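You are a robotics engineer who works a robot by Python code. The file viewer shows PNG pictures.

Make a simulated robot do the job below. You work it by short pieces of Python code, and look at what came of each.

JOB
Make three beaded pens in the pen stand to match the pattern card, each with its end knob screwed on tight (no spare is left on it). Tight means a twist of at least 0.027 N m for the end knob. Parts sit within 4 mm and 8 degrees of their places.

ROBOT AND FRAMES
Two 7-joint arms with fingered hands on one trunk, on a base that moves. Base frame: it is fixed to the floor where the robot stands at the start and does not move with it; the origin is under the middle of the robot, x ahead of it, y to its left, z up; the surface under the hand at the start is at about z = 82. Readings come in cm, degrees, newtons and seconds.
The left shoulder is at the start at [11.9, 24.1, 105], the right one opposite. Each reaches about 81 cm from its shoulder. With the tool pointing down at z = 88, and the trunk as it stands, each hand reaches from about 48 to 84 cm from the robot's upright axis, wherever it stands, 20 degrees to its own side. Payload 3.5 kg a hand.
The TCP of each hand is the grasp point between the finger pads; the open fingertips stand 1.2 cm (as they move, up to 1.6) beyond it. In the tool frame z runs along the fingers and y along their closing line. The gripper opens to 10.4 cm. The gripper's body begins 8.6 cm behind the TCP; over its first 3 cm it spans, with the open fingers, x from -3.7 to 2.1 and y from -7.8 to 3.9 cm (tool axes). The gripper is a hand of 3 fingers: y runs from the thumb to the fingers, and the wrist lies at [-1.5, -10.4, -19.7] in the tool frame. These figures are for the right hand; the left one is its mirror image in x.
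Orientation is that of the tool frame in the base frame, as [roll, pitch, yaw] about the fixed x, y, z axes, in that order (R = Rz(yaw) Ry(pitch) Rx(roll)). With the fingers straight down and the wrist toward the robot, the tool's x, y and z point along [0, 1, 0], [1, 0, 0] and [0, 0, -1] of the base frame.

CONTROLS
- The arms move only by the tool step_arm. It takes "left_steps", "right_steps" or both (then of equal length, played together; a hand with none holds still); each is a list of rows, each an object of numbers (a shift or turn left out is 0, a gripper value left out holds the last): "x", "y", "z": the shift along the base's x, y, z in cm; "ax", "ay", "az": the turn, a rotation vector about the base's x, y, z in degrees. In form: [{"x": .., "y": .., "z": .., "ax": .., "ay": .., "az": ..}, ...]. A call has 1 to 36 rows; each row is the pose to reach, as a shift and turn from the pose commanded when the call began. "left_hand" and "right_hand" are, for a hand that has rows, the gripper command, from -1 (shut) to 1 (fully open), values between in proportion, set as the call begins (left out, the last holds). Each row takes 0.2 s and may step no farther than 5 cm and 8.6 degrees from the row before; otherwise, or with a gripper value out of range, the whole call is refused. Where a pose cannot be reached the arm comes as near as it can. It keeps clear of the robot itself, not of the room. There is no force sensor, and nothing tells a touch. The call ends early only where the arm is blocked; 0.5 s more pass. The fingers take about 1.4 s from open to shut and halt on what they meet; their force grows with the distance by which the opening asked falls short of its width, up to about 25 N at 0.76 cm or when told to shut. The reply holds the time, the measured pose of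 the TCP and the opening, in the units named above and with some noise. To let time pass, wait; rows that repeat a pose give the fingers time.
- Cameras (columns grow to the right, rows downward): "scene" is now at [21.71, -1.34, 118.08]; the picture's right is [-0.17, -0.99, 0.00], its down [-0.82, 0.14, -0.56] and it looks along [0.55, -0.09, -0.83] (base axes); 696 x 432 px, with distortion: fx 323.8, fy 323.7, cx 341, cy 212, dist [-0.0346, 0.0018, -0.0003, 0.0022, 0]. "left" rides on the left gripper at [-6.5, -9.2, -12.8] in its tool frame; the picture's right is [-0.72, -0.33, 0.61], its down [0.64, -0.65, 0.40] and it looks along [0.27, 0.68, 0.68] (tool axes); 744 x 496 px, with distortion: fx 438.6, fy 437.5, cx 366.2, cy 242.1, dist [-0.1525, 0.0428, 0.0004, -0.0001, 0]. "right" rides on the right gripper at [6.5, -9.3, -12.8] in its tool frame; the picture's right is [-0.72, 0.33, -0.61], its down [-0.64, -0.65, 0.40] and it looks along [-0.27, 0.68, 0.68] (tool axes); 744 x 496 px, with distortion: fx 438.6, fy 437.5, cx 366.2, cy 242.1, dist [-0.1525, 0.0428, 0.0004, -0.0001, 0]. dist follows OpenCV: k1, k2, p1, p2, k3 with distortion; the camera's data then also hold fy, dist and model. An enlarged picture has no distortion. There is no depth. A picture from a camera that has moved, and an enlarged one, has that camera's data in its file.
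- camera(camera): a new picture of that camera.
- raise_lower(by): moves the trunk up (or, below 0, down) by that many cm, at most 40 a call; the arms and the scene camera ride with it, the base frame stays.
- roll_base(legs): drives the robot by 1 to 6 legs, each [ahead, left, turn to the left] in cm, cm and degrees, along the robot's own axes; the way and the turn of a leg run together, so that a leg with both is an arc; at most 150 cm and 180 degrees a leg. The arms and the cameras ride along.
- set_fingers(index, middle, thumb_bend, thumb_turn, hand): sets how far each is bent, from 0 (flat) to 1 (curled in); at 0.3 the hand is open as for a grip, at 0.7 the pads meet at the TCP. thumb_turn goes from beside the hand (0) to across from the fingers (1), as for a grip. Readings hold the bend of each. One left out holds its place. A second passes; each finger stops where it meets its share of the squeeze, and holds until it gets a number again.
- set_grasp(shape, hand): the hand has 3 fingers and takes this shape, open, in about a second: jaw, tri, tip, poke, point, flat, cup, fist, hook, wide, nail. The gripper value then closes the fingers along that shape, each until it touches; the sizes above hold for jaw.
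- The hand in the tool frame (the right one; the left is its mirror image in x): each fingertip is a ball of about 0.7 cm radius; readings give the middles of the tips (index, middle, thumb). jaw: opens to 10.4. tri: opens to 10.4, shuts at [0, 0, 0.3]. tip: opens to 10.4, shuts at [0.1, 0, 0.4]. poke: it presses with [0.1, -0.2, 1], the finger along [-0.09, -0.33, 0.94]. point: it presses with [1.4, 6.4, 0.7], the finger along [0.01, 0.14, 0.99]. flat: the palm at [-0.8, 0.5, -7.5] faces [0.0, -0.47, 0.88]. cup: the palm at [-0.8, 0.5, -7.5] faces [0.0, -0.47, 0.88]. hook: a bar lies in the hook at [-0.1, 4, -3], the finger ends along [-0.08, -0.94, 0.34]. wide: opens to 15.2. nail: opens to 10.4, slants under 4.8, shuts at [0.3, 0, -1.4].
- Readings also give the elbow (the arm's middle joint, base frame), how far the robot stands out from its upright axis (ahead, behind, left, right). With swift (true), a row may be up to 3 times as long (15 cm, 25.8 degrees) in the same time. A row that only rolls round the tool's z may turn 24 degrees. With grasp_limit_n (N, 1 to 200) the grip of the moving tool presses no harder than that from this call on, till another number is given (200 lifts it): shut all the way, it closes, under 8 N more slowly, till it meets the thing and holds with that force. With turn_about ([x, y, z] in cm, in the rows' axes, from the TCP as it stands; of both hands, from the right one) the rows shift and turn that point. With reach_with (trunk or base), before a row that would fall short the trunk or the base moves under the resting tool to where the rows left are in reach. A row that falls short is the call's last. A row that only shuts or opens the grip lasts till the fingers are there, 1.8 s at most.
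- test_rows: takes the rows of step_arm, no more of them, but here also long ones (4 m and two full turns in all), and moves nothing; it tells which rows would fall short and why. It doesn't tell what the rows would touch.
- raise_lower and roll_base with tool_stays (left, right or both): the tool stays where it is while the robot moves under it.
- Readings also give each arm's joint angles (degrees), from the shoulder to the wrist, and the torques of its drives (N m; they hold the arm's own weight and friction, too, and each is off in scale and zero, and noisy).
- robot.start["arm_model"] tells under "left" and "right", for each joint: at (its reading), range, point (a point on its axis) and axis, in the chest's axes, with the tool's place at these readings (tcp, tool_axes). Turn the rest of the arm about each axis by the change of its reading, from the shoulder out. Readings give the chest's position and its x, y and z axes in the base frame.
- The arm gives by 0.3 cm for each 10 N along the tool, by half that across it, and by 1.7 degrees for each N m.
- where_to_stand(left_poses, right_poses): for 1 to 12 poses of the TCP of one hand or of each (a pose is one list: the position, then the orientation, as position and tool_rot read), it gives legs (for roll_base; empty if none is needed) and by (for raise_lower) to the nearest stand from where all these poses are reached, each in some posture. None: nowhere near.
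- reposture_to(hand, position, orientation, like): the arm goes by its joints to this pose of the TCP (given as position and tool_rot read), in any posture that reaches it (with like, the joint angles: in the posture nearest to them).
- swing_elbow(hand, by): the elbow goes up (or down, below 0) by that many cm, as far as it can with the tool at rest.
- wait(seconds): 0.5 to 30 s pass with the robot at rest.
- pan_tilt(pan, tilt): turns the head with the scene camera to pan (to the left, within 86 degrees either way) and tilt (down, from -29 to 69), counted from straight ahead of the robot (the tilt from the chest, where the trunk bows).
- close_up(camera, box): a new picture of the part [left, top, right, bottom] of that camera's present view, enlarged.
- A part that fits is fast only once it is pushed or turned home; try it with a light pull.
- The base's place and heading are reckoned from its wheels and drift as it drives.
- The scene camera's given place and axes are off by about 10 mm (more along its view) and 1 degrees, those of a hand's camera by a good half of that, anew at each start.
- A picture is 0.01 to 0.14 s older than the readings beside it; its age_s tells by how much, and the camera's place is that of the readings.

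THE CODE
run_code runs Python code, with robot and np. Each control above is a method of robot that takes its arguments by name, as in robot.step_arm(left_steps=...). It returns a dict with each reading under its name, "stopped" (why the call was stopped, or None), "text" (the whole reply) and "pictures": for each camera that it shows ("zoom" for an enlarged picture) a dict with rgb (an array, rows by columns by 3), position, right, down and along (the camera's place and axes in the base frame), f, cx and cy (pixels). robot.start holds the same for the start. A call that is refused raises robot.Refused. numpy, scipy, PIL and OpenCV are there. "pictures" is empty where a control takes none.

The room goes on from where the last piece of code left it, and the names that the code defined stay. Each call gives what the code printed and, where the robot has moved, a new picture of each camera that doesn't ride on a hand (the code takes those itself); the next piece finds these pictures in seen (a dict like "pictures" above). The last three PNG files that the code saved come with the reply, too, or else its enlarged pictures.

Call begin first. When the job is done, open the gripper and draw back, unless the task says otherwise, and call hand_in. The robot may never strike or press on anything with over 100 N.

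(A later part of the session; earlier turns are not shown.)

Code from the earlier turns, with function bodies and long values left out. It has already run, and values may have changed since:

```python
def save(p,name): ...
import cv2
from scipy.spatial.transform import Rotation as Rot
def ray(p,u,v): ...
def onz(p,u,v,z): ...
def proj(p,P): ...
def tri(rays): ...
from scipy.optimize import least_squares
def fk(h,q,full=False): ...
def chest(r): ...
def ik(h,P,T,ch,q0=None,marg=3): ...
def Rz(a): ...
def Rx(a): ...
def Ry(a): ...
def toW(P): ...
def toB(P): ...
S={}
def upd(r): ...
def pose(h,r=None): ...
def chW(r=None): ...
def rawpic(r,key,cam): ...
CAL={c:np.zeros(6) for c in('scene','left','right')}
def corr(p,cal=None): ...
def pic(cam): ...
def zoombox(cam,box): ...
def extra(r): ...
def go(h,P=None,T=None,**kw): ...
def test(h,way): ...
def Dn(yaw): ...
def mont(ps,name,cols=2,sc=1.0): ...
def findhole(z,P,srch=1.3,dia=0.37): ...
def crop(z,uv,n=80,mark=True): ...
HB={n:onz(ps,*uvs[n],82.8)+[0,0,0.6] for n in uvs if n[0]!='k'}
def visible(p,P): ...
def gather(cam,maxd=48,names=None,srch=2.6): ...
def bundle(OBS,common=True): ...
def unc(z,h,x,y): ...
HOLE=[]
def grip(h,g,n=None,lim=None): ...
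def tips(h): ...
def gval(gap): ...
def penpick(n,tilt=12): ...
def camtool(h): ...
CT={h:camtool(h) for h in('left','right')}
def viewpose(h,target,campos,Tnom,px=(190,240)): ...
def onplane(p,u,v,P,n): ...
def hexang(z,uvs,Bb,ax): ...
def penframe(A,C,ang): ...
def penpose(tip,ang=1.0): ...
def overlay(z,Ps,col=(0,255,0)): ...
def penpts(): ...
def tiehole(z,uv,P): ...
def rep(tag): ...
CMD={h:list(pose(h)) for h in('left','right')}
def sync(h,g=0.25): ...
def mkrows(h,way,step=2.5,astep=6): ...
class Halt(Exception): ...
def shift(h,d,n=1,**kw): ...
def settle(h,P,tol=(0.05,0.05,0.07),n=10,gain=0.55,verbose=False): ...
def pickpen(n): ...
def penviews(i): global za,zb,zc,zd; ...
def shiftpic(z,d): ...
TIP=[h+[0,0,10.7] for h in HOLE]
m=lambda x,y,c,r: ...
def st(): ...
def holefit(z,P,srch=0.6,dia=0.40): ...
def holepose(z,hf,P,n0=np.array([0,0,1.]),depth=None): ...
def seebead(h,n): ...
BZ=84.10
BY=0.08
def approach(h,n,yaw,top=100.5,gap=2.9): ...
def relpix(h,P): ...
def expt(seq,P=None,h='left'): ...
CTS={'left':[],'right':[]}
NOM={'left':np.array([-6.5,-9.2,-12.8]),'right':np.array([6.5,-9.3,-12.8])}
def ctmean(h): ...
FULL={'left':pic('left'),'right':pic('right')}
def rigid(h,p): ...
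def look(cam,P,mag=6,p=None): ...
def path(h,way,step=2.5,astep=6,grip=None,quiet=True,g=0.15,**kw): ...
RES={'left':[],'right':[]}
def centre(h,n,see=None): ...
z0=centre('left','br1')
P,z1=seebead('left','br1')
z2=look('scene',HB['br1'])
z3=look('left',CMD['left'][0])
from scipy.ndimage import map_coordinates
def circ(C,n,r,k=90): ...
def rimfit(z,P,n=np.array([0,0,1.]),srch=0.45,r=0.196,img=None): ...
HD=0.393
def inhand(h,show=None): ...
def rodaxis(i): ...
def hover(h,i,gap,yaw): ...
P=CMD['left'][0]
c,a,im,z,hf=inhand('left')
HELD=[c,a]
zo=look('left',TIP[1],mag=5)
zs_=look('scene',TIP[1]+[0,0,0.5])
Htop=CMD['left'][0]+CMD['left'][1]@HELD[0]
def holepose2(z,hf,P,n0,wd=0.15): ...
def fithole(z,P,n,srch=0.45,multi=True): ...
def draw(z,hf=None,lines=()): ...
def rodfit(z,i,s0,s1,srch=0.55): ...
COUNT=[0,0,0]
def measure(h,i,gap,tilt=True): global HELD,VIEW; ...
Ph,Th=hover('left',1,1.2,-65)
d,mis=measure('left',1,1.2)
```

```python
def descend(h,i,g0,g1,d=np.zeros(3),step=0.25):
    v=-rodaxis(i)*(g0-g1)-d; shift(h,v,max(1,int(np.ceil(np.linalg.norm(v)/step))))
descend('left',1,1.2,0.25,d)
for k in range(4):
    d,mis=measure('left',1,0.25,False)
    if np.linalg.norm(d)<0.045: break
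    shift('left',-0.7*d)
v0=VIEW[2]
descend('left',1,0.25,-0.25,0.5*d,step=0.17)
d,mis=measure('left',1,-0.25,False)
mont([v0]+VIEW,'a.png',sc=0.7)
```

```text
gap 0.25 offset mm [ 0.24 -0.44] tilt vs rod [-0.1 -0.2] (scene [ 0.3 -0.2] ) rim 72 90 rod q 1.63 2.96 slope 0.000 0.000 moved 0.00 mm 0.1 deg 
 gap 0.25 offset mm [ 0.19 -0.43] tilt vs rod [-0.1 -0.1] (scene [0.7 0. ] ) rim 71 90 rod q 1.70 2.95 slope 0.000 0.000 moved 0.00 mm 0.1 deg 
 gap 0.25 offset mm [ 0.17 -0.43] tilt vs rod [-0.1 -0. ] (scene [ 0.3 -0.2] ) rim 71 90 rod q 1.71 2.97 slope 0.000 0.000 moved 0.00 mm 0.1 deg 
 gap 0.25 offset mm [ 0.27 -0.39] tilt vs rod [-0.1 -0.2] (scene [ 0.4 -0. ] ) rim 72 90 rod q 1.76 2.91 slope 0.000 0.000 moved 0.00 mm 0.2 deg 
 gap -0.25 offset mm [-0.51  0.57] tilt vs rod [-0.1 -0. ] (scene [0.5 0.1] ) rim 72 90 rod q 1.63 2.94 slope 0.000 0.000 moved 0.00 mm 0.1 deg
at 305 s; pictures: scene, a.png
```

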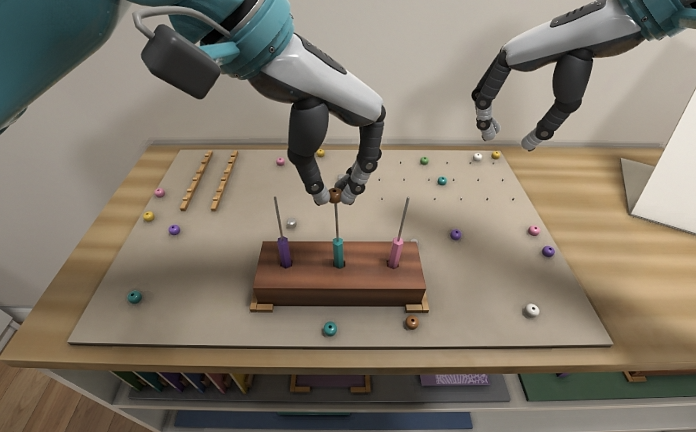

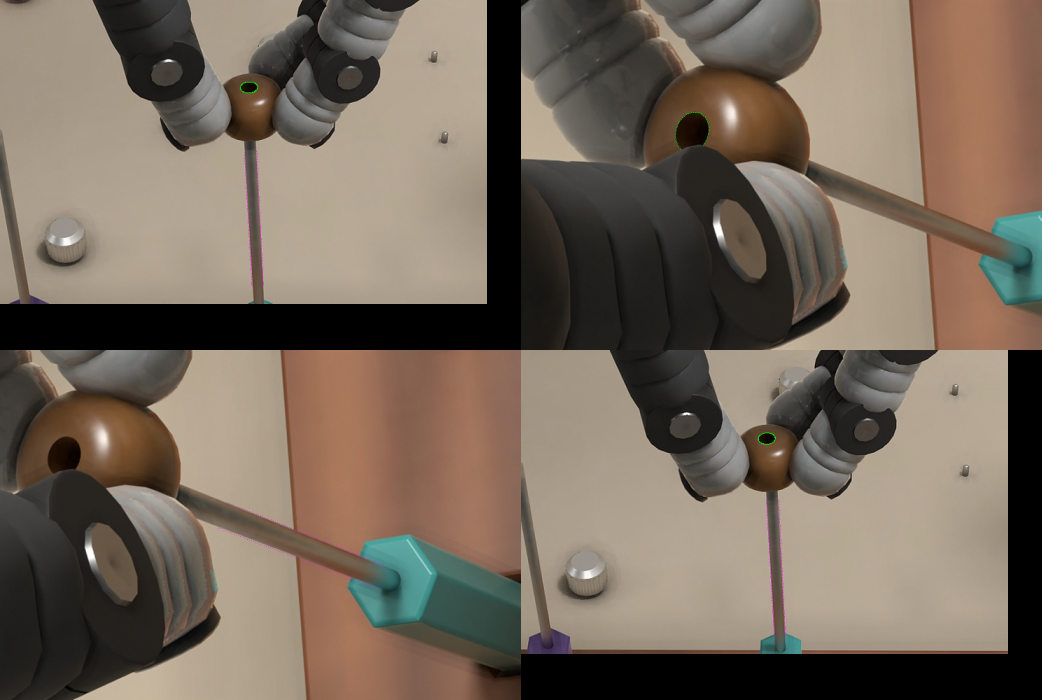

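```python
descend('left',1,-0.25,-1.3,0.8*d)
v0=look('scene',TIP[1]-[0,0,1.5])
grip('left',gval(2.6),lim=200); upd(robot.wait(seconds=0.6))
shift('left',[0,0,4.5],4)
mont([v0,look('scene',TIP[1]-[0,0,4],mag=5)],'a.png',sc=0.8)
```

```text
at 310 s; pictures: scene, a.png
```

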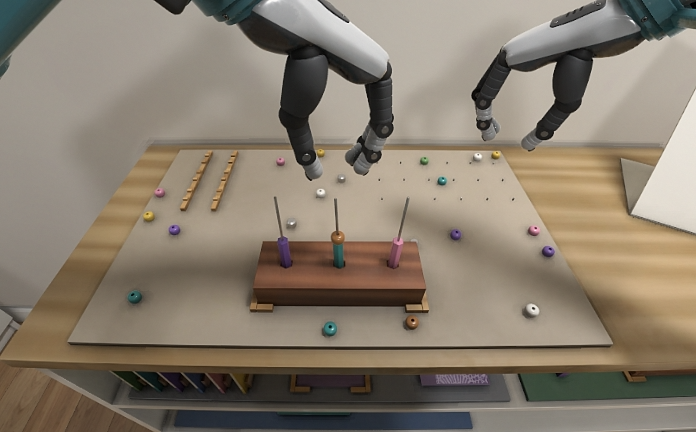

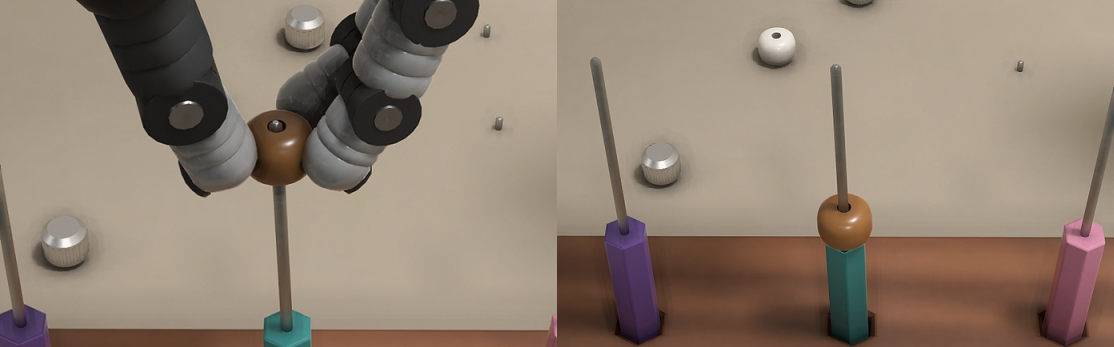

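```python
COUNT=[0,1,0]; USED={'br1'}; BY=-0.03
def handballs(h,P,T,half=2.2):
    sx=1 if h=='right' else -1; d=half-2.2; out=[]
    def cap(a,b,ra,rb):
        for t in np.linspace(0,1,6): out.append(np.r_[np.array(a)*(1-t)+np.array(b)*t,ra*(1-t)+rb*t])
    cap([0,-2.25-d,.3],[0,-3.3-d,-1.3],.8,1);cap([0,-3.3-d,-1.3],[-.3,-4.6-d/2,-4],1,1.2);cap([-.3,-4.6-d/2,-4],[-.5,-4.4,-8],1.6,1.8)
    for s in(1,-1):
        cap([.88*s,2.15+d,.4],[1.05*s,3.1+d,-1.2],.75,.9);cap([1.05*s,3.1+d,-1.2],[1.4*s,4+d/2,-3.5],.9,1);cap([1.4*s,4+d/2,-3.5],[1.2*s-.4,2.6,-8],1,1.2)
    cap([-.6,1,-9],[-1,-6,-13.5],2.7,3.2);cap([-1,-6,-13.5],[-1.5,-10.4,-19.7],4,5);cap([6.8,-9.6,-13.8],[1,-8,-16],2.3,1.2)
    o=np.array(out); o[:,0]*=sx
    return np.array(P)+o[:,:3]@T.T,o[:,3]
def clear(h,P,T,half=2.2,skip=None):
    C,r=handballs(h,P,T,half); res={}
    for i in range(3):
        if i==skip: continue
        q=np.array([HOLE[i][0],HOLE[i][1],0])+np.outer(np.clip(C[:,2],87,98.8),[0,0,1]); res['pen%d'%i]=(np.linalg.norm(C-q,axis=1)-r-1.0).min()
    L=(C-HOLE[1])@Rz(1.1); q=np.clip(L,[-3.55,-10,-5],[3.55,10,0.1]); res['stand']=(np.linalg.norm(L-q,axis=1)-r).min()
    res['wall']=(78.0-C[:,0]-r).min()
    k=min(res,key=res.get); return round(res[k],2),k
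def seebead(h,n):
    z=look(h,HB[n]); b=fithole(z,HB[n],np.array([0,0,1.]),srch=0.6,multi=False)
    if b is None or b[2]<50: save(z,'a.png'); raise Halt('no hole seen %s'%(b and b[2],))
    C,nn,k,hf=b; P=onz(z,*proj(z,C),84.1)
    if np.degrees(np.linalg.norm(nn[:2]))>4: save(draw(z,hf),'a.png'); raise Halt('bead tilted %s'%np.degrees(nn[:2]))
    return P,z
def pickbead(h,n,yaw,top=102,gap=2.9,by=None):
    global HELD
    T=Dn(yaw); by=BY if by is None else by; G=lambda P:np.array([P[0],P[1],BZ])-T@[0,by,0]
    cl=min(clear(h,G(HB[n])+[0,0,dz],T,gap/2+.75) for dz in(0,2,4,6,9,12,15)); print(n,'clearance',cl)
    if cl[0]<0.15: raise Halt('too close')
    P0=CMD[h][0]; t0=max(P0[2],top)
    path(h,[([P0[0],P0[1],t0],None),(G(HB[n])+[0,0,top-BZ],T)],step=2.5,astep=7,grip=gval(gap))
    go(h,G(HB[n])+[0,0,4],step=2.0); go(h,G(HB[n])+[0,0,1.3],step=0.8)
    P,z=seebead(h,n); print(' seen off mm',np.round((P-HB[n])*10,1)[:2]); go(h,G(P),step=0.45,g=0)
    for i in range(3):
        P,z=seebead(h,n); e=G(P)-CMD[h][0]
        if np.linalg.norm(e[:2])<0.075: break
        shift(h,e*0.75)
    print(' left over mm',np.round(e[:2]*10,1),'elbow',toW(S[h+'_elbow']))
    grip(h,-1,lim=4); upd(robot.wait(seconds=0.5)); shift(h,[0,0,2.4],4)
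    P,T=CMD[h]; H=P+T@[0,-0.08,0.03]; z=look(h,H); b=fithole(z,H,np.array([0,0,1.]),srch=0.45)
    if b is None or b[2]<35: save(z,'a.png'); raise Halt('held hole not seen')
    C,nn,k,hf=b; HELD=[T.T@(C-P),T.T@-nn]
    print(' held',HELD[0],'tilt',np.round(np.degrees(HELD[1][:2]),1),'rim',k,'gap',S[h+'_finger_gap'],S[h+'_fingertips'])
    USED.add(n); return draw(z,hf)
def tohover(h,i,yaw,top=102.5):
    Ph,Th=hover(h,i,1.2,yaw); P=CMD[h][0]
    path(h,[([P[0],P[1],top],None),([Ph[0],Ph[1],top],Th)],step=2.2,astep=6.5); go(h,Ph,Th,step=0.8)
    d,mis=measure(h,i,1.2)
    for k in range(3):
        if np.linalg.norm(mis)<1.5 and np.linalg.norm(d)<0.15: break
        P,T=CMD[h]; Bt=P+T@(HELD[0]+1.2*HELD[1]); T2=hover(h,i,1.2,yaw)[1]
        go(h,Bt-d-T2@(HELD[0]+1.2*HELD[1]),T2,step=0.5,astep=3,g=0); d,mis=measure(h,i,1.2)
    if np.linalg.norm(mis)>2.5 or np.linalg.norm(d)>0.2: mont(VIEW,'a.png',sc=0.7); raise Halt('not aligned')
    return d
def thread(h,i,d,deep=-1.3):
    H0=[x.copy() for x in HELD]
    descend(h,i,1.2,0.25,d)
    for k in range(5):
        d,mis=measure(h,i,0.25,False)
        if np.linalg.norm(d)<0.065: break
        shift(h,-0.7*d)
    else: mont(VIEW,'a.png',sc=0.7); raise Halt('no convergence')
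    descend(h,i,0.25,-0.25,0.7*d,step=0.17)
    P,T=CMD[h]; H=P+T@HELD[0]; z=look(h,H); C,n,k,hf=fithole(z,H,-T@HELD[1],srch=0.3,multi=False)
    mv=np.linalg.norm(np.cross(C-H,ray(z,*hf['c'])[1])); dt=np.degrees(np.arccos(np.clip(n@(-T@HELD[1]),-1,1))); print(' entry: moved %.2f mm %.1f deg'%(mv*10,dt))
    if mv>0.05 or dt>3: mont([draw(z,hf),look('scene',TIP[i])],'a.png'); raise Halt('bead shifted')
    descend(h,i,-0.25,deep)
    return look('scene',TIP[i]-[0,0,1.0])
def release(h,i):
    grip(h,gval(2.6),lim=200); upd(robot.wait(seconds=0.5)); shift(h,[0,0,4.5],4); COUNT[i]+=1
    return look('scene',TIP[i]-[0,0,3.5],mag=6)
def mid(z,w=360,hh=434):
    im=z['rgb'] if isinstance(z,dict) else z; H,W=im.shape[:2]; return im[max(0,(H-hh)//2):(H+hh)//2,(W-w)//2:(W+w)//2]
im=pickbead('left','teal1',-55)
d=tohover('left',1,-80); vv=VIEW
z=thread('left',1,d)
mont([mid(im),mid(vv[1]),mid(vv[2]),mid(z)],'a.png',cols=4,sc=0.8)
```

```text
teal1 clearance (np.float64(10.79), 'stand')
 seen off mm [1.3 0.3]
 left over mm [-0.5  0.1] elbow [ 16.19  54.05 103.86]
 held [0.01 0.16 0.11] tilt [-0.6  0.5] rim 62 gap 0.6 [[-0.88, 0.94, 0.36], [0.95, 0.97, 0.48], [-0.03, -1.29, 0.29]]
 gap 1.20 offset mm [-0.29 -1.43] tilt vs rod [1.4 0.1] (scene [1.4 0.2] ) rim 58 90 rod q 1.78 2.83 slope -0.005 0.000 moved 0.20 mm 1.4 deg 
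 gap 0.25 offset mm [ 0.8 -0.3] tilt vs rod [1.4 0.1] (scene [1.4 0. ] ) rim 58 90 rod q 1.85 2.65 slope -0.005 0.005 moved 0.00 mm 0.0 deg 
 gap 0.25 offset mm [0.86 0.88] tilt vs rod [ 1.4 -0. ] (scene [1.2 0.4] ) rim 58 90 rod q 1.80 2.71 slope -0.005 0.000 moved 0.00 mm 0.1 deg 
 gap 0.25 offset mm [-0.21  0.87] tilt vs rod [1.4 0.1] (scene [1.5 0.2] ) rim 57 90 rod q 1.72 2.70 slope -0.005 0.000 moved 0.00 mm 0.2 deg 
 gap 0.25 offset mm [-0.16 -0.42] tilt vs rod [1.4 0. ] (scene [1.6 0.3] ) rim 58 90 rod q 1.78 2.74 slope -0.005 0.000 moved 0.00 mm 0.1 deg 
 entry: moved 0.01 mm 0.1 deg
at 331 s; pictures: scene, a.png
```

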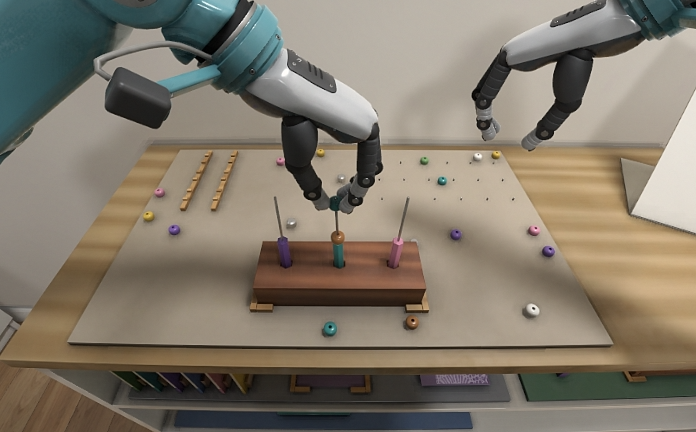

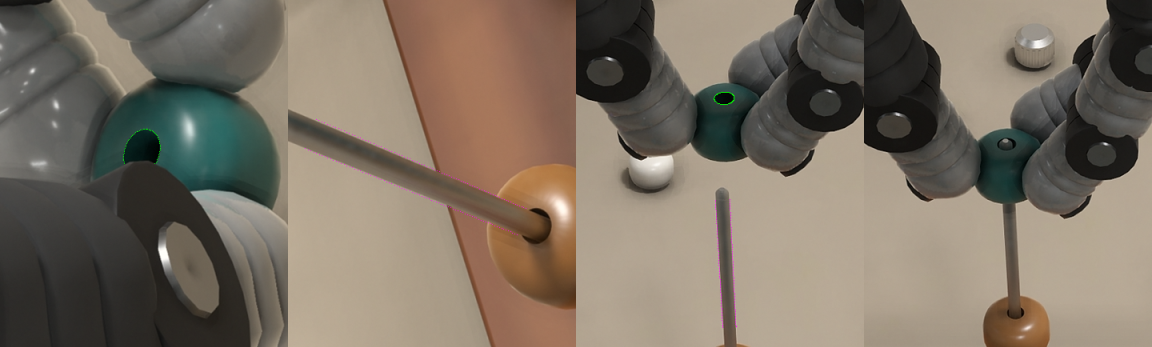

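```python
z=release('left',1)
def park(h):
    s=1 if h=='left' else -1; P=CMD[h][0]
    path(h,[([P[0],P[1],max(P[2],102)],None),([53,21*s,103],Dn(-50*s))],step=3,astep=7)
park('left')
def recal(h,n=6):
    e=[]
    for k in range(n):
        shift(h,[0,0,0.25*(-1)**k]); e.append(RES[h][-1])
        look(h,CMD[h][0])
    e=np.mean(e,0); CMD[h]=[CMD[h][0]+e[:3],Rot.from_rotvec(e[3:],degrees=True).as_matrix()@CMD[h][1]]; CT[h]=ctmean(h); print(h,'cmd offset',e,CT[h][0],len(CTS[h]))
recal('right',8); CT['left']=ctmean('left'); print(CT['left'][0],len(CTS['left']))
print(toW(S['right_elbow']),S['right_joint angles'],S['right_shape'])
print(test('right',[(HB['wh3']+[0,0,18],Dn(65)),(HB['wh3'],Dn(65)),(HB['wh3']+[0,0,18],Dn(65)),(TIP[0]+[0,0,4],Dn(95)),(TIP[0],Dn(95))]))
im=pickbead('right','wh3',65)
mont([mid(z),im],'a.png',sc=0.8)
```

```text
right cmd offset [ 0.01  0.03 -0.24 -0.06  0.13 -0.01] [  6.76  -9.46 -13.55] 11
[ -7.1   -9.63 -13.04] 21
[ 35.88 -40.89  99.46] [86.8, 37.6, -31.9, 103.0, 82.5, -100.6, -1.2] tri
every row is in reach
right fingertips at the last pose, as now bent (base frame): [[45.6, 1.9, 97.6], [47.2, 1.5, 97.5], [45.3, -2.2, 97.6]]
wh3 clearance (np.float64(8.19), 'stand')
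 seen off mm [0.6 0.3]
 left over mm [-0.1  0.1] elbow [ 19.61 -51.61  96.6 ]
 held [-0.09  0.22  0.19] tilt [3.9 2.7] rim 67 gap 0.82 [[0.77, 1.25, 0.38], [-0.84, 1.09, 0.33], [-0.04, -1.24, 0.33]]
at 351 s; pictures: scene, a.png
```

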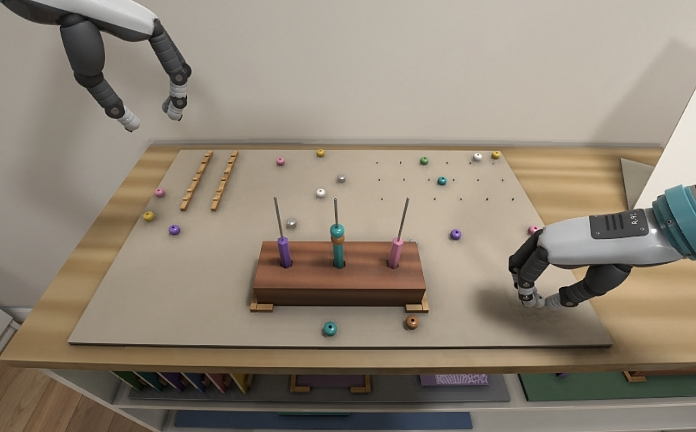

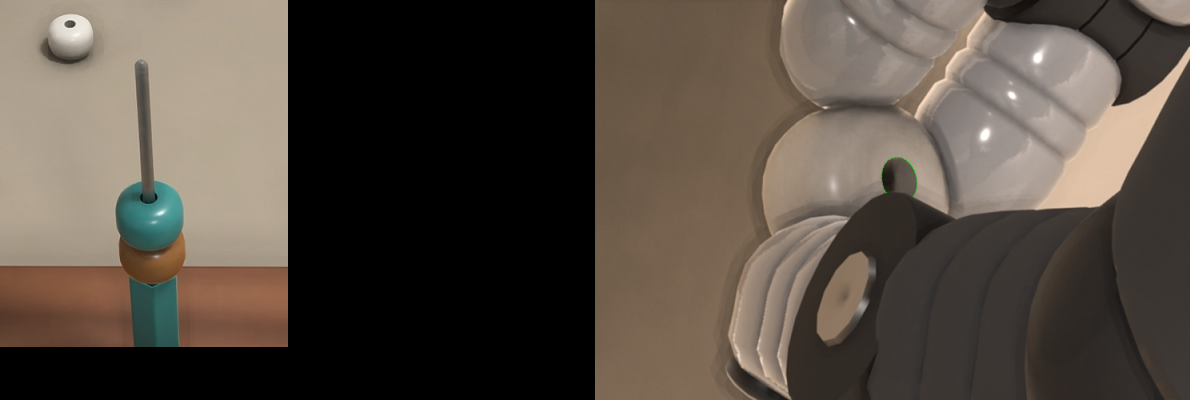

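```python
def fixdepth(h):
    c=CT[h][0]; d=HELD[0]-c; HELD[0]=c+d*(0.05-c[2])/d[2]
_measure=measure
def measure(h,i,gap,tilt=True):
    fixdepth(h); out=_measure(h,i,gap,tilt); fixdepth(h); return out
fixdepth('right')
d=tohover('right',0,92); vv=VIEW
z=thread('right',0,d)
mont([mid(vv[0],500),mid(vv[1]),mid(vv[2]),mid(z)],'a.png',cols=4,sc=0.7)
print(toW(S['right_elbow']),S['right_joint angles'])
```

```text
gap 1.20 offset mm [-0.1  -0.17] tilt vs rod [-0.6  3.4] (scene [-0.8  2.9] ) rim 79 90 rod q 1.80 2.49 slope 0.000 0.000 moved 0.74 mm 3.4 deg 
 gap 1.20 offset mm [-0.68 -0.36] tilt vs rod [-0. -0.] (scene [-0.1 -0.3] ) rim 77 90 rod q 1.75 2.45 slope 0.000 0.000 moved 0.03 mm 0.0 deg 
 gap 0.25 offset mm [ 1.1  -0.57] tilt vs rod [ 0.1 -0.4] (scene [ 0.1 -0.8] ) rim 78 90 rod q 1.61 2.16 slope 0.010 0.000 moved 0.33 mm 0.4 deg 
 gap 0.25 offset mm [0.85 0.36] tilt vs rod [ 0.1 -0.5] (scene [-0.1 -0.5] ) rim 75 90 rod q 1.73 2.16 slope 0.005 0.000 moved 0.01 mm 0.1 deg 
 gap 0.25 offset mm [-0.66  0.33] tilt vs rod [ 0.5 -0.2] (scene [ 0.3 -0.4] ) rim 76 90 rod q 1.79 2.17 slope 0.000 0.000 moved 0.01 mm 0.6 deg 
 gap 0.25 offset mm [-0.48 -0.57] tilt vs rod [ 0.5 -0.2] (scene [ 0.3 -0.6] ) rim 76 90 rod q 1.63 2.19 slope 0.000 0.000 moved 0.00 mm 0.1 deg 
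 gap 0.25 offset mm [0.62 0.04] tilt vs rod [ 0.6 -0.1] (scene [ 0.3 -0.4] ) rim 77 90 rod q 1.67 2.15 slope 0.005 0.000 moved 0.00 mm 0.1 deg 
 entry: moved 0.24 mm 0.8 deg
[ 41.47 -26.36 102.43] [97.0, 9.6, -56.2, 97.3, 88.3, -84.9, -8.0]
at 363 s; pictures: scene, a.png
```

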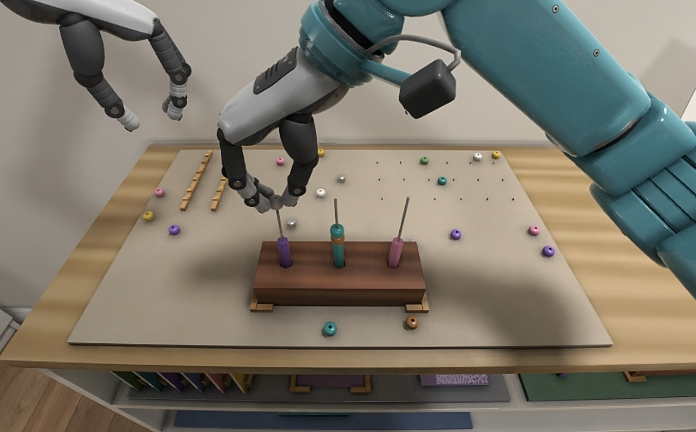

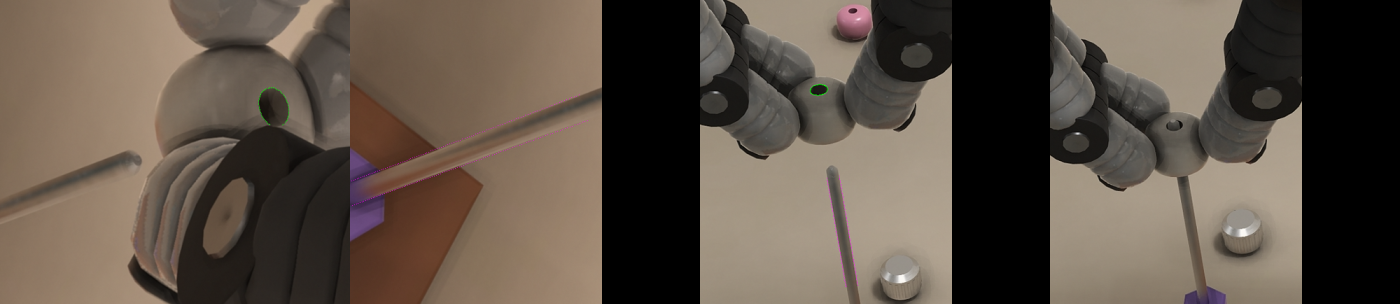

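```python
z=release('right',0)
P=CMD['right'][0]; path('right',[([P[0],P[1],103],None),([57,-14,103],Dn(40)),([62,-22,95],Dn(25))],step=3,astep=7)
upd(robot.wait(seconds=0.5))
pr=rigid('right',pic('right')); zs_=look('scene',[69,-18,83],mag=4)
mont([mid(z),zs_],'b.png'); save(pr,'a.png')
```

```text
at 370 s; pictures: scene, b.png, a.png
```

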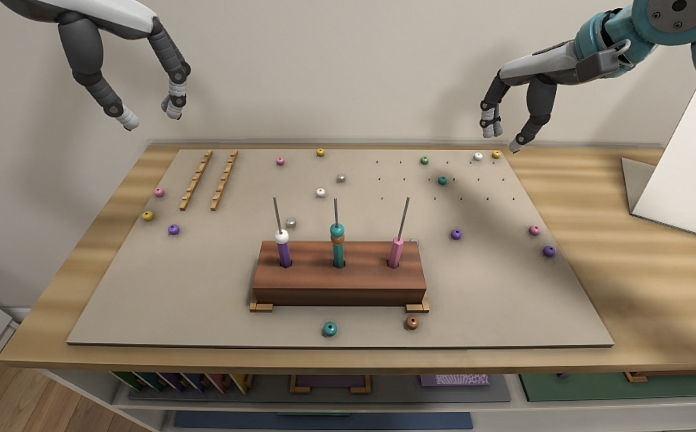

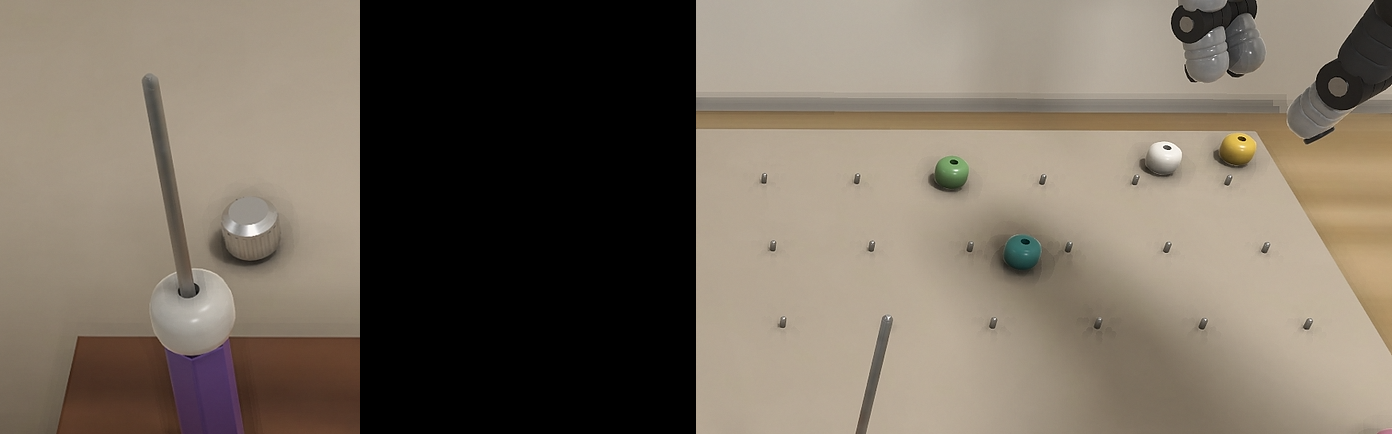

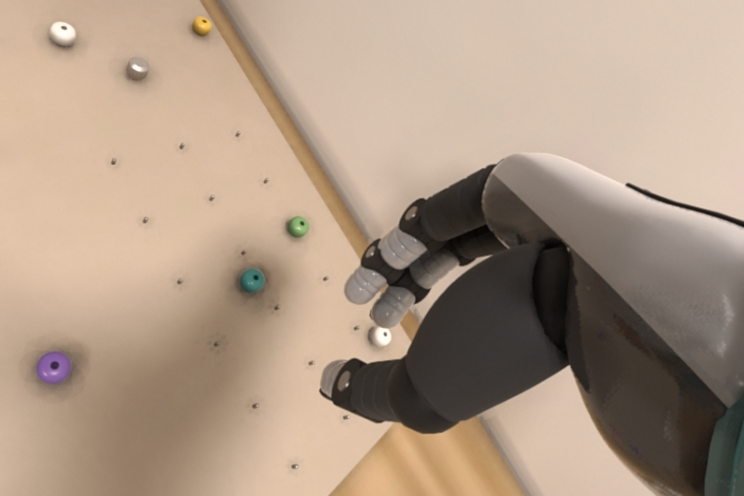

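```python
pins=[(764,182),(857,183),(1043,184),(1136,184),(1228,185),(773,249),(872,250),(970,250),(1069,251),(1167,251),(1265,252),(783,326),(993,327),(1098,327),(1203,328),(1308,328)]
PINS=np.array([onz(zs_,u-696,v,82.9) for u,v in pins]); print(PINS[:,:2].round(1).tolist())
print('table back edge',onz(zs_,400,112,82.4),onz(pr,300,155,82.4),tri([ray(zs_,1043-696,176),ray(pr,326,278)]))
KN={'k1':np.array([55.46,8.4,84.0]),'k2':np.array([66.09,1.15,84.0]),'k3':np.array([51.7,-9.4,84.0])}
def clear(h,P,T,half=2.2,skip=None):
    C,r=handballs(h,P,T,half); res={}
    for i in range(3):
        if i==skip: continue
        q=np.array([HOLE[i][0],HOLE[i][1],0])+np.outer(np.clip(C[:,2],87,98.8),[0,0,1]); res['pen%d'%i]=(np.linalg.norm(C-q,axis=1)-r-1.0).min()
    L=(C-HOLE[1])@Rz(1.1); q=np.clip(L,[-3.55,-10,-5],[3.55,10,0.1]); res['stand']=(np.linalg.norm(L-q,axis=1)-r).min()
    res['fence']=min((np.linalg.norm(L-np.clip(L,[-4.55,a,-5],[4.55,b,-3.2]),axis=1)-r).min() for a,b in((-11,-7.7),(7.7,11)))
    res['rack']=min((np.linalg.norm(C-np.clip(C,[57,a-.6,82],[75,a+.6,84.2]),axis=1)-r).min() for a in(21.3,26.7))
    res['wall']=(78.3-C[:,0]-r).min()
    res['pin']=min((np.linalg.norm(C-(p+[0,0,.4]),axis=1)-r-0.12).min() for p in PINS)
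    for n,b in list(HB.items())+list(KN.items()):
        if n in USED or np.linalg.norm((b-P)[:2])<0.8: continue
        res[n]=(np.linalg.norm(C-(b-[0,0,.6]),axis=1)-r-0.78).min()
    k=min(res,key=res.get); return round(float(res[k]),2),k
def yawscan(h,P,yaws,gap=2.9):
    return ' '.join('%d:%.1f%s'%((y,)+min(clear(h,np.array([P[0],P[1],BZ+dz]),Dn(y),gap/2+.75) for dz in(0,2,4,6,9,12,15))) for y in yaws)
for n in('wh2','teal2','yel3','pur2','pink3','pur3','br2'): print(n,yawscan('right',HB[n],range(-20,131,15)))
print('k3',yawscan('right',KN['k3'],range(-20,131,15)))
for n in('pink1','pur1','pink2','yel2','wh1','yel1'): print(n,yawscan('left',HB[n],range(20,-101,-15)))
for n in('k1','k2'): print(n,yawscan('left',KN[n],range(20,-101,-15)))
```

```text
[[71.6, -5.5], [71.6, -9.9], [71.8, -18.7], [71.9, -23.1], [71.9, -27.5], [66.7, -5.6], [66.7, -10.0], [66.8, -14.4], [66.8, -18.8], [66.9, -23.2], [67.0, -27.6], [61.6, -5.7], [61.8, -14.5], [61.9, -18.9], [61.9, -23.3], [62.0, -27.7]]
table back edge [ 78.66 -22.99  82.4 ] [76.87 -8.28 82.4 ] (array([ 71.79, -18.69,  83.25]), [np.float64(0.09978867791387304), np.float64(0.09978867791384959)])
wh2 -20:-0.1wall -5:0.0wall 10:-0.1wall 25:-0.1wall 40:0.1wall 55:0.2pin 70:0.1pin 85:-0.5wall 100:-3.2wall 115:-5.6wall 130:-7.7wall
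teal2 -20:0.4pin -5:1.0pin 10:0.6pin 25:0.1pin 40:-0.4pin 55:-0.3pin 70:0.0pin 85:-0.4pin 100:-0.3pin 115:-0.3pin 130:-0.5wall
yel3 -20:-0.9wall -5:-0.8wall 10:-0.9wall 25:-0.9wall 40:-0.7wall 55:-0.1wall 70:-0.0wh2 85:-1.3wall 100:-4.0wall 115:-6.5wall 130:-8.5wall
pur2 -20:-1.8pen2 -5:-0.3pen2 10:2.8pen2 25:4.3pin 40:3.9k3 55:3.3k3 70:2.7k3 85:2.5k3 100:2.6k3 115:2.5k3 130:2.5k3
pink3 -20:0.6pur3 -5:0.1pur3 10:-0.1pur3 25:0.2pur3 40:0.8pur3 55:1.4pur3 70:2.0pur3 85:2.5pur3 100:2.1pur3 115:1.5pur3 130:0.9pur3
pur3 -20:-0.0pink3 -5:-0.0pink3 10:0.2pink3 25:-0.1pink3 40:0.1pink3 55:0.5pink3 70:1.1pink3 85:1.7pink3 100:2.3pink3 115:2.4pink3 130:1.8pink3
br2 -20:-1.0stand -5:-1.0stand 10:-1.0stand 25:-1.0stand 40:-1.0stand 55:-1.0stand 70:-1.0stand 85:-0.4stand 100:0.2fence 115:-0.4fence 130:-0.7fence
k3 -20:-2.5pen2 -5:-0.9stand 10:-0.7fence 25:-0.4fence 40:0.1fence 55:0.5fence 70:0.6fence 85:-0.0fence 100:-0.6fence 115:-1.0stand 130:-1.0stand
pink1 20:2.2wall 5:2.3wall -10:2.2wall -25:2.2wall -40:2.5wall -55:3.0wall -70:3.4yel1 -85:1.8wall -100:-0.8wall
pur1 20:-0.1rack 5:0.1rack -10:-0.1rack -25:-0.0rack -40:0.6rack -55:1.3rack -70:1.4rack -85:1.7rack -100:1.7yel2
pink2 20:1.4yel2 5:1.2yel2 -10:1.4yel2 -25:1.5rack -40:1.1rack -55:0.8rack -70:0.7rack -85:0.8rack -100:0.7rack
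yel2 20:1.3pink2 5:1.6pink2 -10:1.3pink2 -25:1.0rack -40:0.6rack -55:0.3rack -70:0.4rack -85:0.4rack -100:0.3rack
wh1 20:2.0k2 5:1.4k2 -10:1.0k2 -25:0.9k2 -40:1.2k2 -55:0.9k2 -70:1.0k2 -85:1.4k2 -100:2.0k2
yel1 20:-0.7wall 5:-0.6wall -10:-0.7wall -25:-0.7wall -40:-0.4wall -55:0.1wall -70:0.8wall -85:-1.1wall -100:-3.8wall
k1 20:-2.7pen0 5:-2.5pen0 -10:-1.3pen0 -25:-2.2pen0 -40:-0.7pen0 -55:1.7pen0 -70:3.6wh1 -85:4.1wh1 -100:3.4stand
k2 20:2.9wh1 5:2.2wh1 -10:1.6wh1 -25:1.1wh1 -40:0.8wh1 -55:1.0wh1 -70:1.5wh1 -85:2.2wh1 -100:2.8wh1
at 370 s; pictures: none, as the robot has not moved
```

```python
_clear=clear
def clear(h,P,T,half=2.2,skip=None):
    C,r=handballs(h,P,T,half); res={}
    for i in range(3):
        if i==skip: continue
        q=np.array([HOLE[i][0],HOLE[i][1],0])+np.outer(np.clip(C[:,2],87,98.8),[0,0,1]); res['pen%d'%i]=(np.linalg.norm(C-q,axis=1)-r-1.0).min()
    L=(C-HOLE[1])@Rz(1.1); q=np.clip(L,[-3.55,-10,-5],[3.55,10,0.1]); res['stand']=(np.linalg.norm(L-q,axis=1)-r).min()
    res['fence']=min((np.linalg.norm(L-np.clip(L,[-4.55,a,-5],[4.55,b,-3.2]),axis=1)-r).min() for a,b in((-11,-7.7),(7.7,11)))
    res['rack']=min((np.linalg.norm(C-np.clip(C,[57,a-.6,82],[75,a+.6,84.2]),axis=1)-r).min() for a in(21.3,26.7))
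    res['wall']=(78.3-0.015*C[:,1]-C[:,0]-r).min()
    res['pin']=min((np.linalg.norm(C-(p+[0,0,.3]),axis=1)-r-0.12).min() for p in PINS)
    for n,b in list(HB.items())+list(KN.items()):
        if n in USED or np.linalg.norm((b-P)[:2])<0.8: continue
        res[n]=(np.linalg.norm(C-(b-[0,0,.6]),axis=1)-r-0.78).min()
    k=min(res,key=res.get); return round(float(res[k]),2),k
print(yawscan('right',HB['wh2'],range(-10,80,5),2.5))
for y in(0,45,50,55,60): print(y,test('right',[(HB['wh2']+[0,0,10],Dn(y)),(HB['wh2'],Dn(y))]).split('\n')[0])
for y in(-55,-60,-65,-70): print(y,test('left',[(HB['yel1']+[0,0,10],Dn(y)),(HB['yel1'],Dn(y))]).split('\n')[0])
for y in(-20,-40): print(y,test('left',[(HB['pink1']+[0,0,18],Dn(y)),(HB['pink1'],Dn(y))]).split('\n')[0])
print(yawscan('left',HB['yel1'],range(-40,-85,-5),2.5))
print(yawscan('right',HB['yel1'],range(30,85,5),2.5))
```

```text
-10:0.4wall -5:0.5wall 0:0.6wall 5:0.5wall 10:0.4wall 15:0.4wall 20:0.3wall 25:0.3wall 30:0.4wall 35:0.5wall 40:0.6wall 45:0.6pin 50:0.5pin 55:0.4pin 60:0.3pin 65:0.3pin 70:0.3pin 75:0.4pin
0 every row is in reach
45 every row is in reach
50 every row is in reach
55 every row is in reach
60 right hand would fall short: row 2, 3, 4 (row 2: the arm is stretched; short by 0.6 cm and 2.0 degrees; the last pose is in reach with the trunk moved by -15.0 cm; with reach_with the robot looks for a place from which the rows are in reach)
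-55 left hand would fall short: row 4 (row 4: the arm is stretched; short by 0.8 cm and 0.0 degrees; another posture of the arm reaches the last pose; with reach_with the robot looks for a place from which the rows are in reach)
-60 left hand would fall short: row 4, 5, 6 (row 4: the arm is stretched; short by 1.6 cm and 1.0 degrees; the last pose is in reach with the trunk moved by -15.0 cm; with reach_with the robot looks for a place from which the rows are in reach)
-65 left hand would fall short: row 4, 5, 6 (row 4: the arm is stretched; short by 2.5 cm and 1.0 degrees; the last pose is in reach with the trunk moved by -5.0 cm; with reach_with the robot looks for a place from which the rows are in reach)
-70 left hand would fall short: row 4, 5, 6 (row 4: the arm is stretched; short by 3.3 cm and 2.0 degrees; the last pose is in reach with the trunk moved by -10.0 cm; with reach_with the robot looks for a place from which the rows are in reach)
-20 every row is in reach
-40 every row is in reach
-40:-0.4wall -45:-0.3wall -50:-0.1wall -55:0.1wall -60:0.3wall -65:0.6wall -70:0.8wall -75:0.5wall -80:-0.4wall
30:-0.6wall 35:-0.6wall 40:-0.5wall 45:-0.3wall 50:-0.2wall 55:0.0wall 60:0.2wall 65:0.5wall 70:0.8wall 75:0.8wall 80:-0.1wall
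at 370 s; pictures: scene
```

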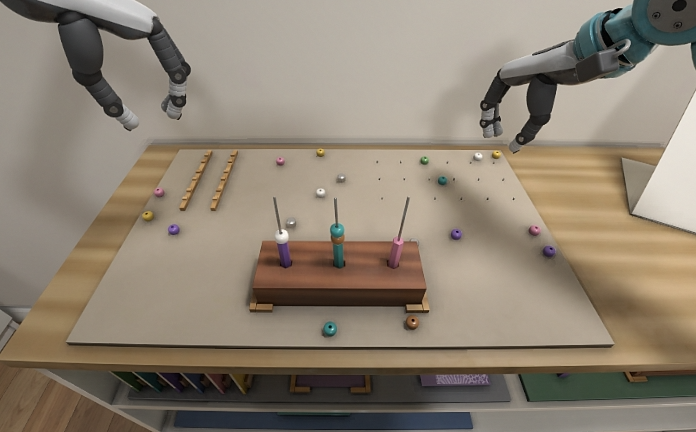

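```python
def bead(h,n,i,yp,yt,gap=2.9,top=102,deep=-1.3):
    im=pickbead(h,n,yp,top=top,gap=gap); fixdepth(h)
    P=CMD[h][0]
    if P[0]>68: go(h,[P[0]-3,P[1],92],step=1.5)
    d=tohover(h,i,yt); vv=VIEW
    z=thread(h,i,d,deep)
    mont([mid(im),mid(vv[1]),mid(vv[2]),mid(z)],'a.png',cols=4,sc=0.7)
go('right',[69,-24,93],Dn(42),grip=gval(2.5))
bead('right','wh2',1,42,80,gap=2.5,top=91)
```

```text
wh2 clearance (0.6, 'wall')
 seen off mm [-0.1 -1. ]
 left over mm [0.2 0.3] elbow [ 38.75 -35.7   99.96]
 held [-0.02  0.16  0.18] tilt [1.2 0.6] rim 71 gap 0.52 [[0.79, 1.07, 0.36], [-0.75, 0.95, 0.56], [0.02, -1.27, 0.3]]
 gap 1.20 offset mm [ 1.12 -1.86] tilt vs rod [0.3 0.2] (scene [ 0.1 -0.1] ) rim 68 90 rod q 1.57 2.78 slope -0.010 0.000 moved 0.14 mm 0.3 deg 
 gap 1.20 offset mm [-1.12 -0.01] tilt vs rod [-0.1 -0.1] (scene [ 0.2 -0.5] ) rim 72 90 rod q 1.53 2.74 slope -0.010 0.005 moved 0.00 mm 0.2 deg 
 gap 0.25 offset mm [0.46 1.16] tilt vs rod [ 0.  -0.1] (scene [-0.2 -0.1] ) rim 66 90 rod q 1.30 2.67 slope 0.000 0.000 moved 0.00 mm 0.2 deg 
 gap 0.25 offset mm [0.38 0.16] tilt vs rod [0.2 0.1] (scene [ 0.1 -0.3] ) rim 65 90 rod q 1.30 2.85 slope 0.000 0.005 moved 0.00 mm 0.2 deg 
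 entry: moved 0.01 mm 0.3 deg
at 390 s; pictures: scene, a.png
```

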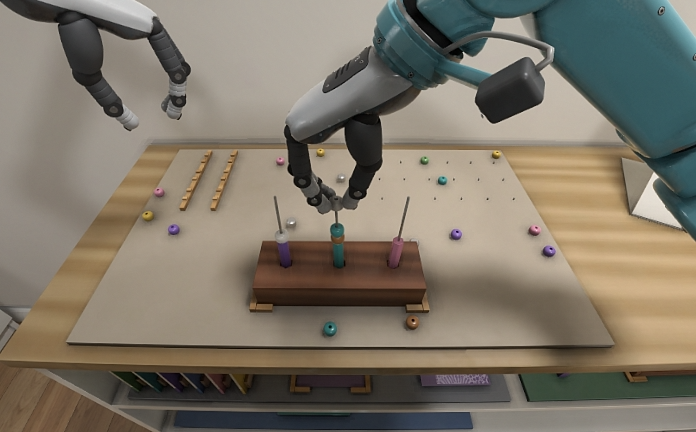

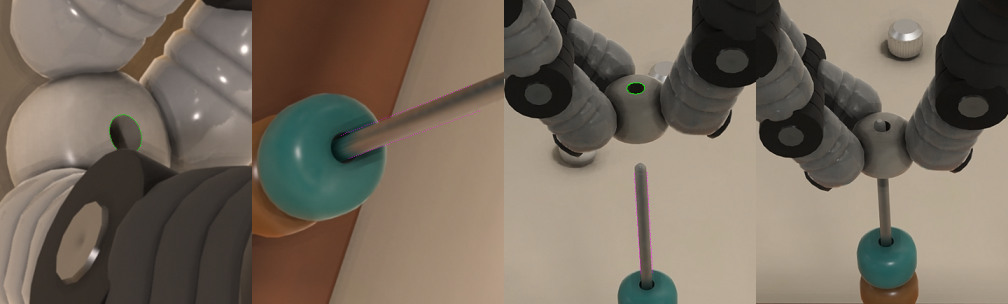

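```python
z=release('right',1); save({'rgb':mid(z,300)},'b.png')
bead('right','pur2',2,55,65)
```

```text
pur2 clearance (3.25, 'k3')
 seen off mm [-0.5  0.9]
 left over mm [ 0.5 -0.2] elbow [ 30.8  -44.99  95.63]
 held [-0.09 -0.16  0.13] tilt [1.1 3. ] rim 70 gap 0.47 [[0.89, 0.7, 0.52], [-0.9, 0.78, 0.52], [0.0, -1.5, 0.27]]
 gap 1.20 offset mm [ 1.58 -0.41] tilt vs rod [-1.5 -0. ] (scene [-2.1 -0.4] ) rim 75 90 rod q 1.84 2.83 slope 0.000 0.000 moved 0.30 mm 1.5 deg 
 gap 1.20 offset mm [-0.24 -0.67] tilt vs rod [0.2 0.6] (scene [-0.7  0.7] ) rim 75 90 rod q 1.80 2.84 slope -0.010 0.000 moved 0.19 mm 0.6 deg 
 gap 0.25 offset mm [0.01 0.6 ] tilt vs rod [-0.   0.6] (scene [-0.5  0.6] ) rim 75 90 rod q 1.81 2.93 slope -0.010 0.000 moved 0.01 mm 0.3 deg 
 entry: moved 0.10 mm 0.3 deg
at 411 s; pictures: scene, b.png, a.png
```

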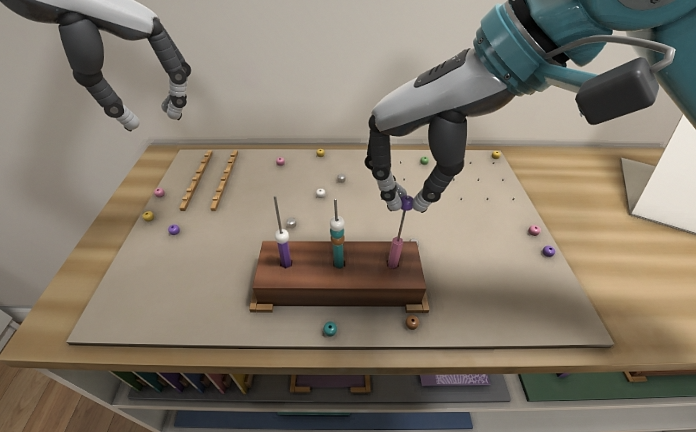

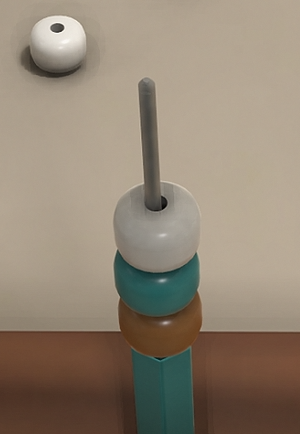

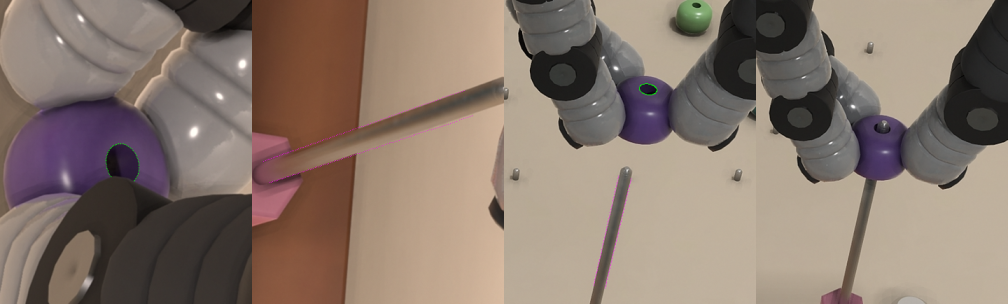

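```python
z=release('right',2)
print(yawscan('right',HB['yel3'],range(-5,85,5),2.5))
for y in(50,55,60,65): print(y,test('right',[(HB['yel3']+[0,0,10],Dn(y)),(HB['yel3'],Dn(y))]).split('\n')[0])
save({'rgb':mid(z,300)},'b.png')
```

```text
-5:-0.3wall 0:-0.2wall 5:-0.3wall 10:-0.3wall 15:-0.4wall 20:-0.4wall 25:-0.4wall 30:-0.4wall 35:-0.3wall 40:-0.2wall 45:-0.0wall 50:0.1wall 55:0.3wall 60:0.5wall 65:0.8wall 70:1.0wall 75:1.1wall 80:0.2wall
50 right hand would fall short: row 5 (row 5: the arm is stretched; short by 1.1 cm and 0.0 degrees; another posture of the arm reaches the last pose; with reach_with the robot looks for a place from which the rows are in reach)
55 right hand would fall short: row 5, 6, 7 (row 5: the arm is stretched; short by 2.2 cm and 1.0 degrees; the last pose is in reach with the trunk moved by -5.0 cm; with reach_with the robot looks for a place from which the rows are in reach)
60 right hand would fall short: row 5, 6, 7 (row 5: the arm is stretched; short by 3.3 cm and 1.0 degrees; the last pose is in reach with the trunk moved by -5.0 cm; with reach_with the robot looks for a place from which the rows are in reach)
65 right hand would fall short: row 5, 6, 7 (row 5: the arm is stretched; short by 4.3 cm and 0.0 degrees; the last pose is in reach with the trunk moved by -10.0 cm; with reach_with the robot looks for a place from which the rows are in reach)
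at 414 s; pictures: scene, b.png
```

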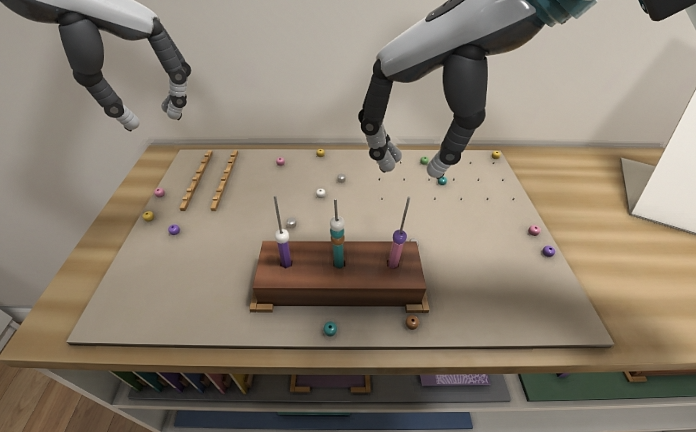

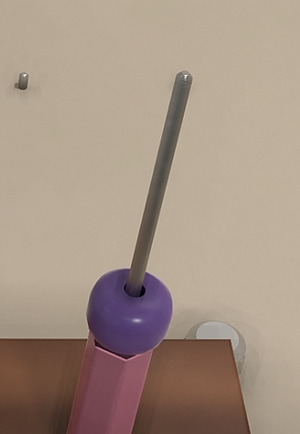

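```python
for y,t in((45,5),(50,5),(50,7),(55,7),(30,7),(0,7)):
    T=Ry(-t)@Dn(y); P=HB['yel3']+[0,0,0.06]
    print(y,t,T[:,2],min(clear('right',P+[0,0,dz],T,2.0) for dz in(0,2,4,6)),test('right',[(P+[-3,0,8],T),(P+[0,0,4],T),(P+[0.7,0,-0.3],T)]).split('\n')[0][:100])
```

```text
45 5 [ 0.09  0.   -1.  ] (0.28, 'wall') every row is in reach
50 5 [ 0.09  0.   -1.  ] (0.44, 'wall') every row is in reach
50 7 [ 0.12  0.   -0.99] (0.57, 'wall') every row is in reach
55 7 [ 0.12  0.   -0.99] (0.76, 'wall') every row is in reach
30 7 [ 0.12  0.   -0.99] (0.1, 'wall') every row is in reach
0 7 [ 0.12  0.   -0.99] (0.07, 'pin') every row is in reach
at 414 s; pictures: scene
```

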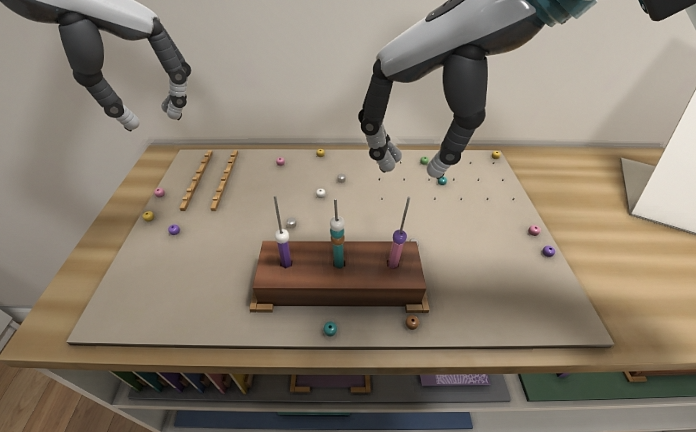

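```python
def pickbead(h,n,yaw,top=102,gap=2.9,by=None,lean=0):
    global HELD
    T=Ry(-lean)@Dn(yaw); by=BY if by is None else by; G=lambda P:np.array([P[0],P[1],BZ-0.6+0.008*lean])-T@[0,by,0.6]
    cl=min(clear(h,G(HB[n])+[0,0,dz],T,gap/2+.75) for dz in(0,2,4,6,9,12,15)); print(n,'clearance',cl)
    if cl[0]<0.15: raise Halt('too close')
    P0=CMD[h][0]; t0=max(P0[2],top)
    path(h,[([P0[0],P0[1],t0],None),(G(HB[n])+[0,0,top-BZ],T)],step=2.5 if top>95 else 1.2,astep=7,grip=gval(gap))
    go(h,G(HB[n])+[0,0,4],step=2.0); go(h,G(HB[n])+[0,0,1.3],step=0.8)
    P,z=seebead(h,n); print(' seen off mm',np.round((P-HB[n])*10,1)[:2]); go(h,G(P),step=0.45,g=0)
    for i in range(3):
        P,z=seebead(h,n); e=G(P)-CMD[h][0]
        if np.linalg.norm(e[:2])<0.075: break
        shift(h,e*0.75)
    print(' left over mm',np.round(e[:2]*10,1),'elbow',toW(S[h+'_elbow']))
    grip(h,-1,lim=4); upd(robot.wait(seconds=0.5)); shift(h,[0,0,2.4],4)
    P,T=CMD[h]; H=P+T@[0,-0.08,0.03]; z=look(h,H); b=fithole(z,H,np.array([0,0,1.]),srch=0.45)
    if b is None or b[2]<35: save(z,'a.png'); raise Halt('held hole not seen')
    C,nn,k,hf=b; HELD=[T.T@(C-P),T.T@-nn]
    print(' held',HELD[0],'tilt',np.round(np.degrees(HELD[1][:2]),1),'rim',k,'gap',S[h+'_finger_gap'])
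    USED.add(n); return draw(z,hf)
def bead(h,n,i,yp,yt,gap=2.9,top=102,deep=-1.3,lean=0):
    im=pickbead(h,n,yp,top=top,gap=gap,lean=lean); fixdepth(h)
    P=CMD[h][0]
    if P[0]>68: go(h,[P[0]-4,P[1],92],step=1.5)
    d=tohover(h,i,yt); vv=VIEW
    z=thread(h,i,d,deep)
    mont([mid(im),mid(vv[1]),mid(vv[2]),mid(z)],'a.png',cols=4,sc=0.7)
path('right',[([56,-16,103],None),([69,-27,93],Ry(-6)@Dn(52))],grip=gval(2.5))
bead('right','yel3',2,52,65,gap=2.5,top=89,lean=6)
```

```text
yel3 clearance (0.62, 'wall')
 seen off mm [ 0.5 -1.3]
 left over mm [-0.6 -0.2] elbow [ 38.73 -35.46 100.59]
 held [-0.11  0.07  0.36] tilt [ 5.1 -2.6] rim 66 gap 0.49
 gap 1.20 offset mm [2.14 0.21] tilt vs rod [-0.6  1.8] (scene [-0.8  1.9] ) rim 74 90 rod q 1.93 2.89 slope -0.010 -0.005 moved 0.56 mm 1.9 deg 
 gap 1.20 offset mm [0.87 0.14] tilt vs rod [-0.  -0.1] (scene [-0.4 -0.1] ) rim 74 90 rod q 1.94 2.74 slope -0.005 -0.005 moved 0.01 mm 0.1 deg 
 gap 0.25 offset mm [0.34 0.06] tilt vs rod [-1.6 -1.2] (scene [-2.4 -1. ] ) rim 69 90 rod q 1.93 2.74 slope -0.010 -0.005 moved 0.63 mm 1.9 deg 
 entry: moved 0.27 mm 2.8 deg
at 436 s; pictures: scene, a.png
```

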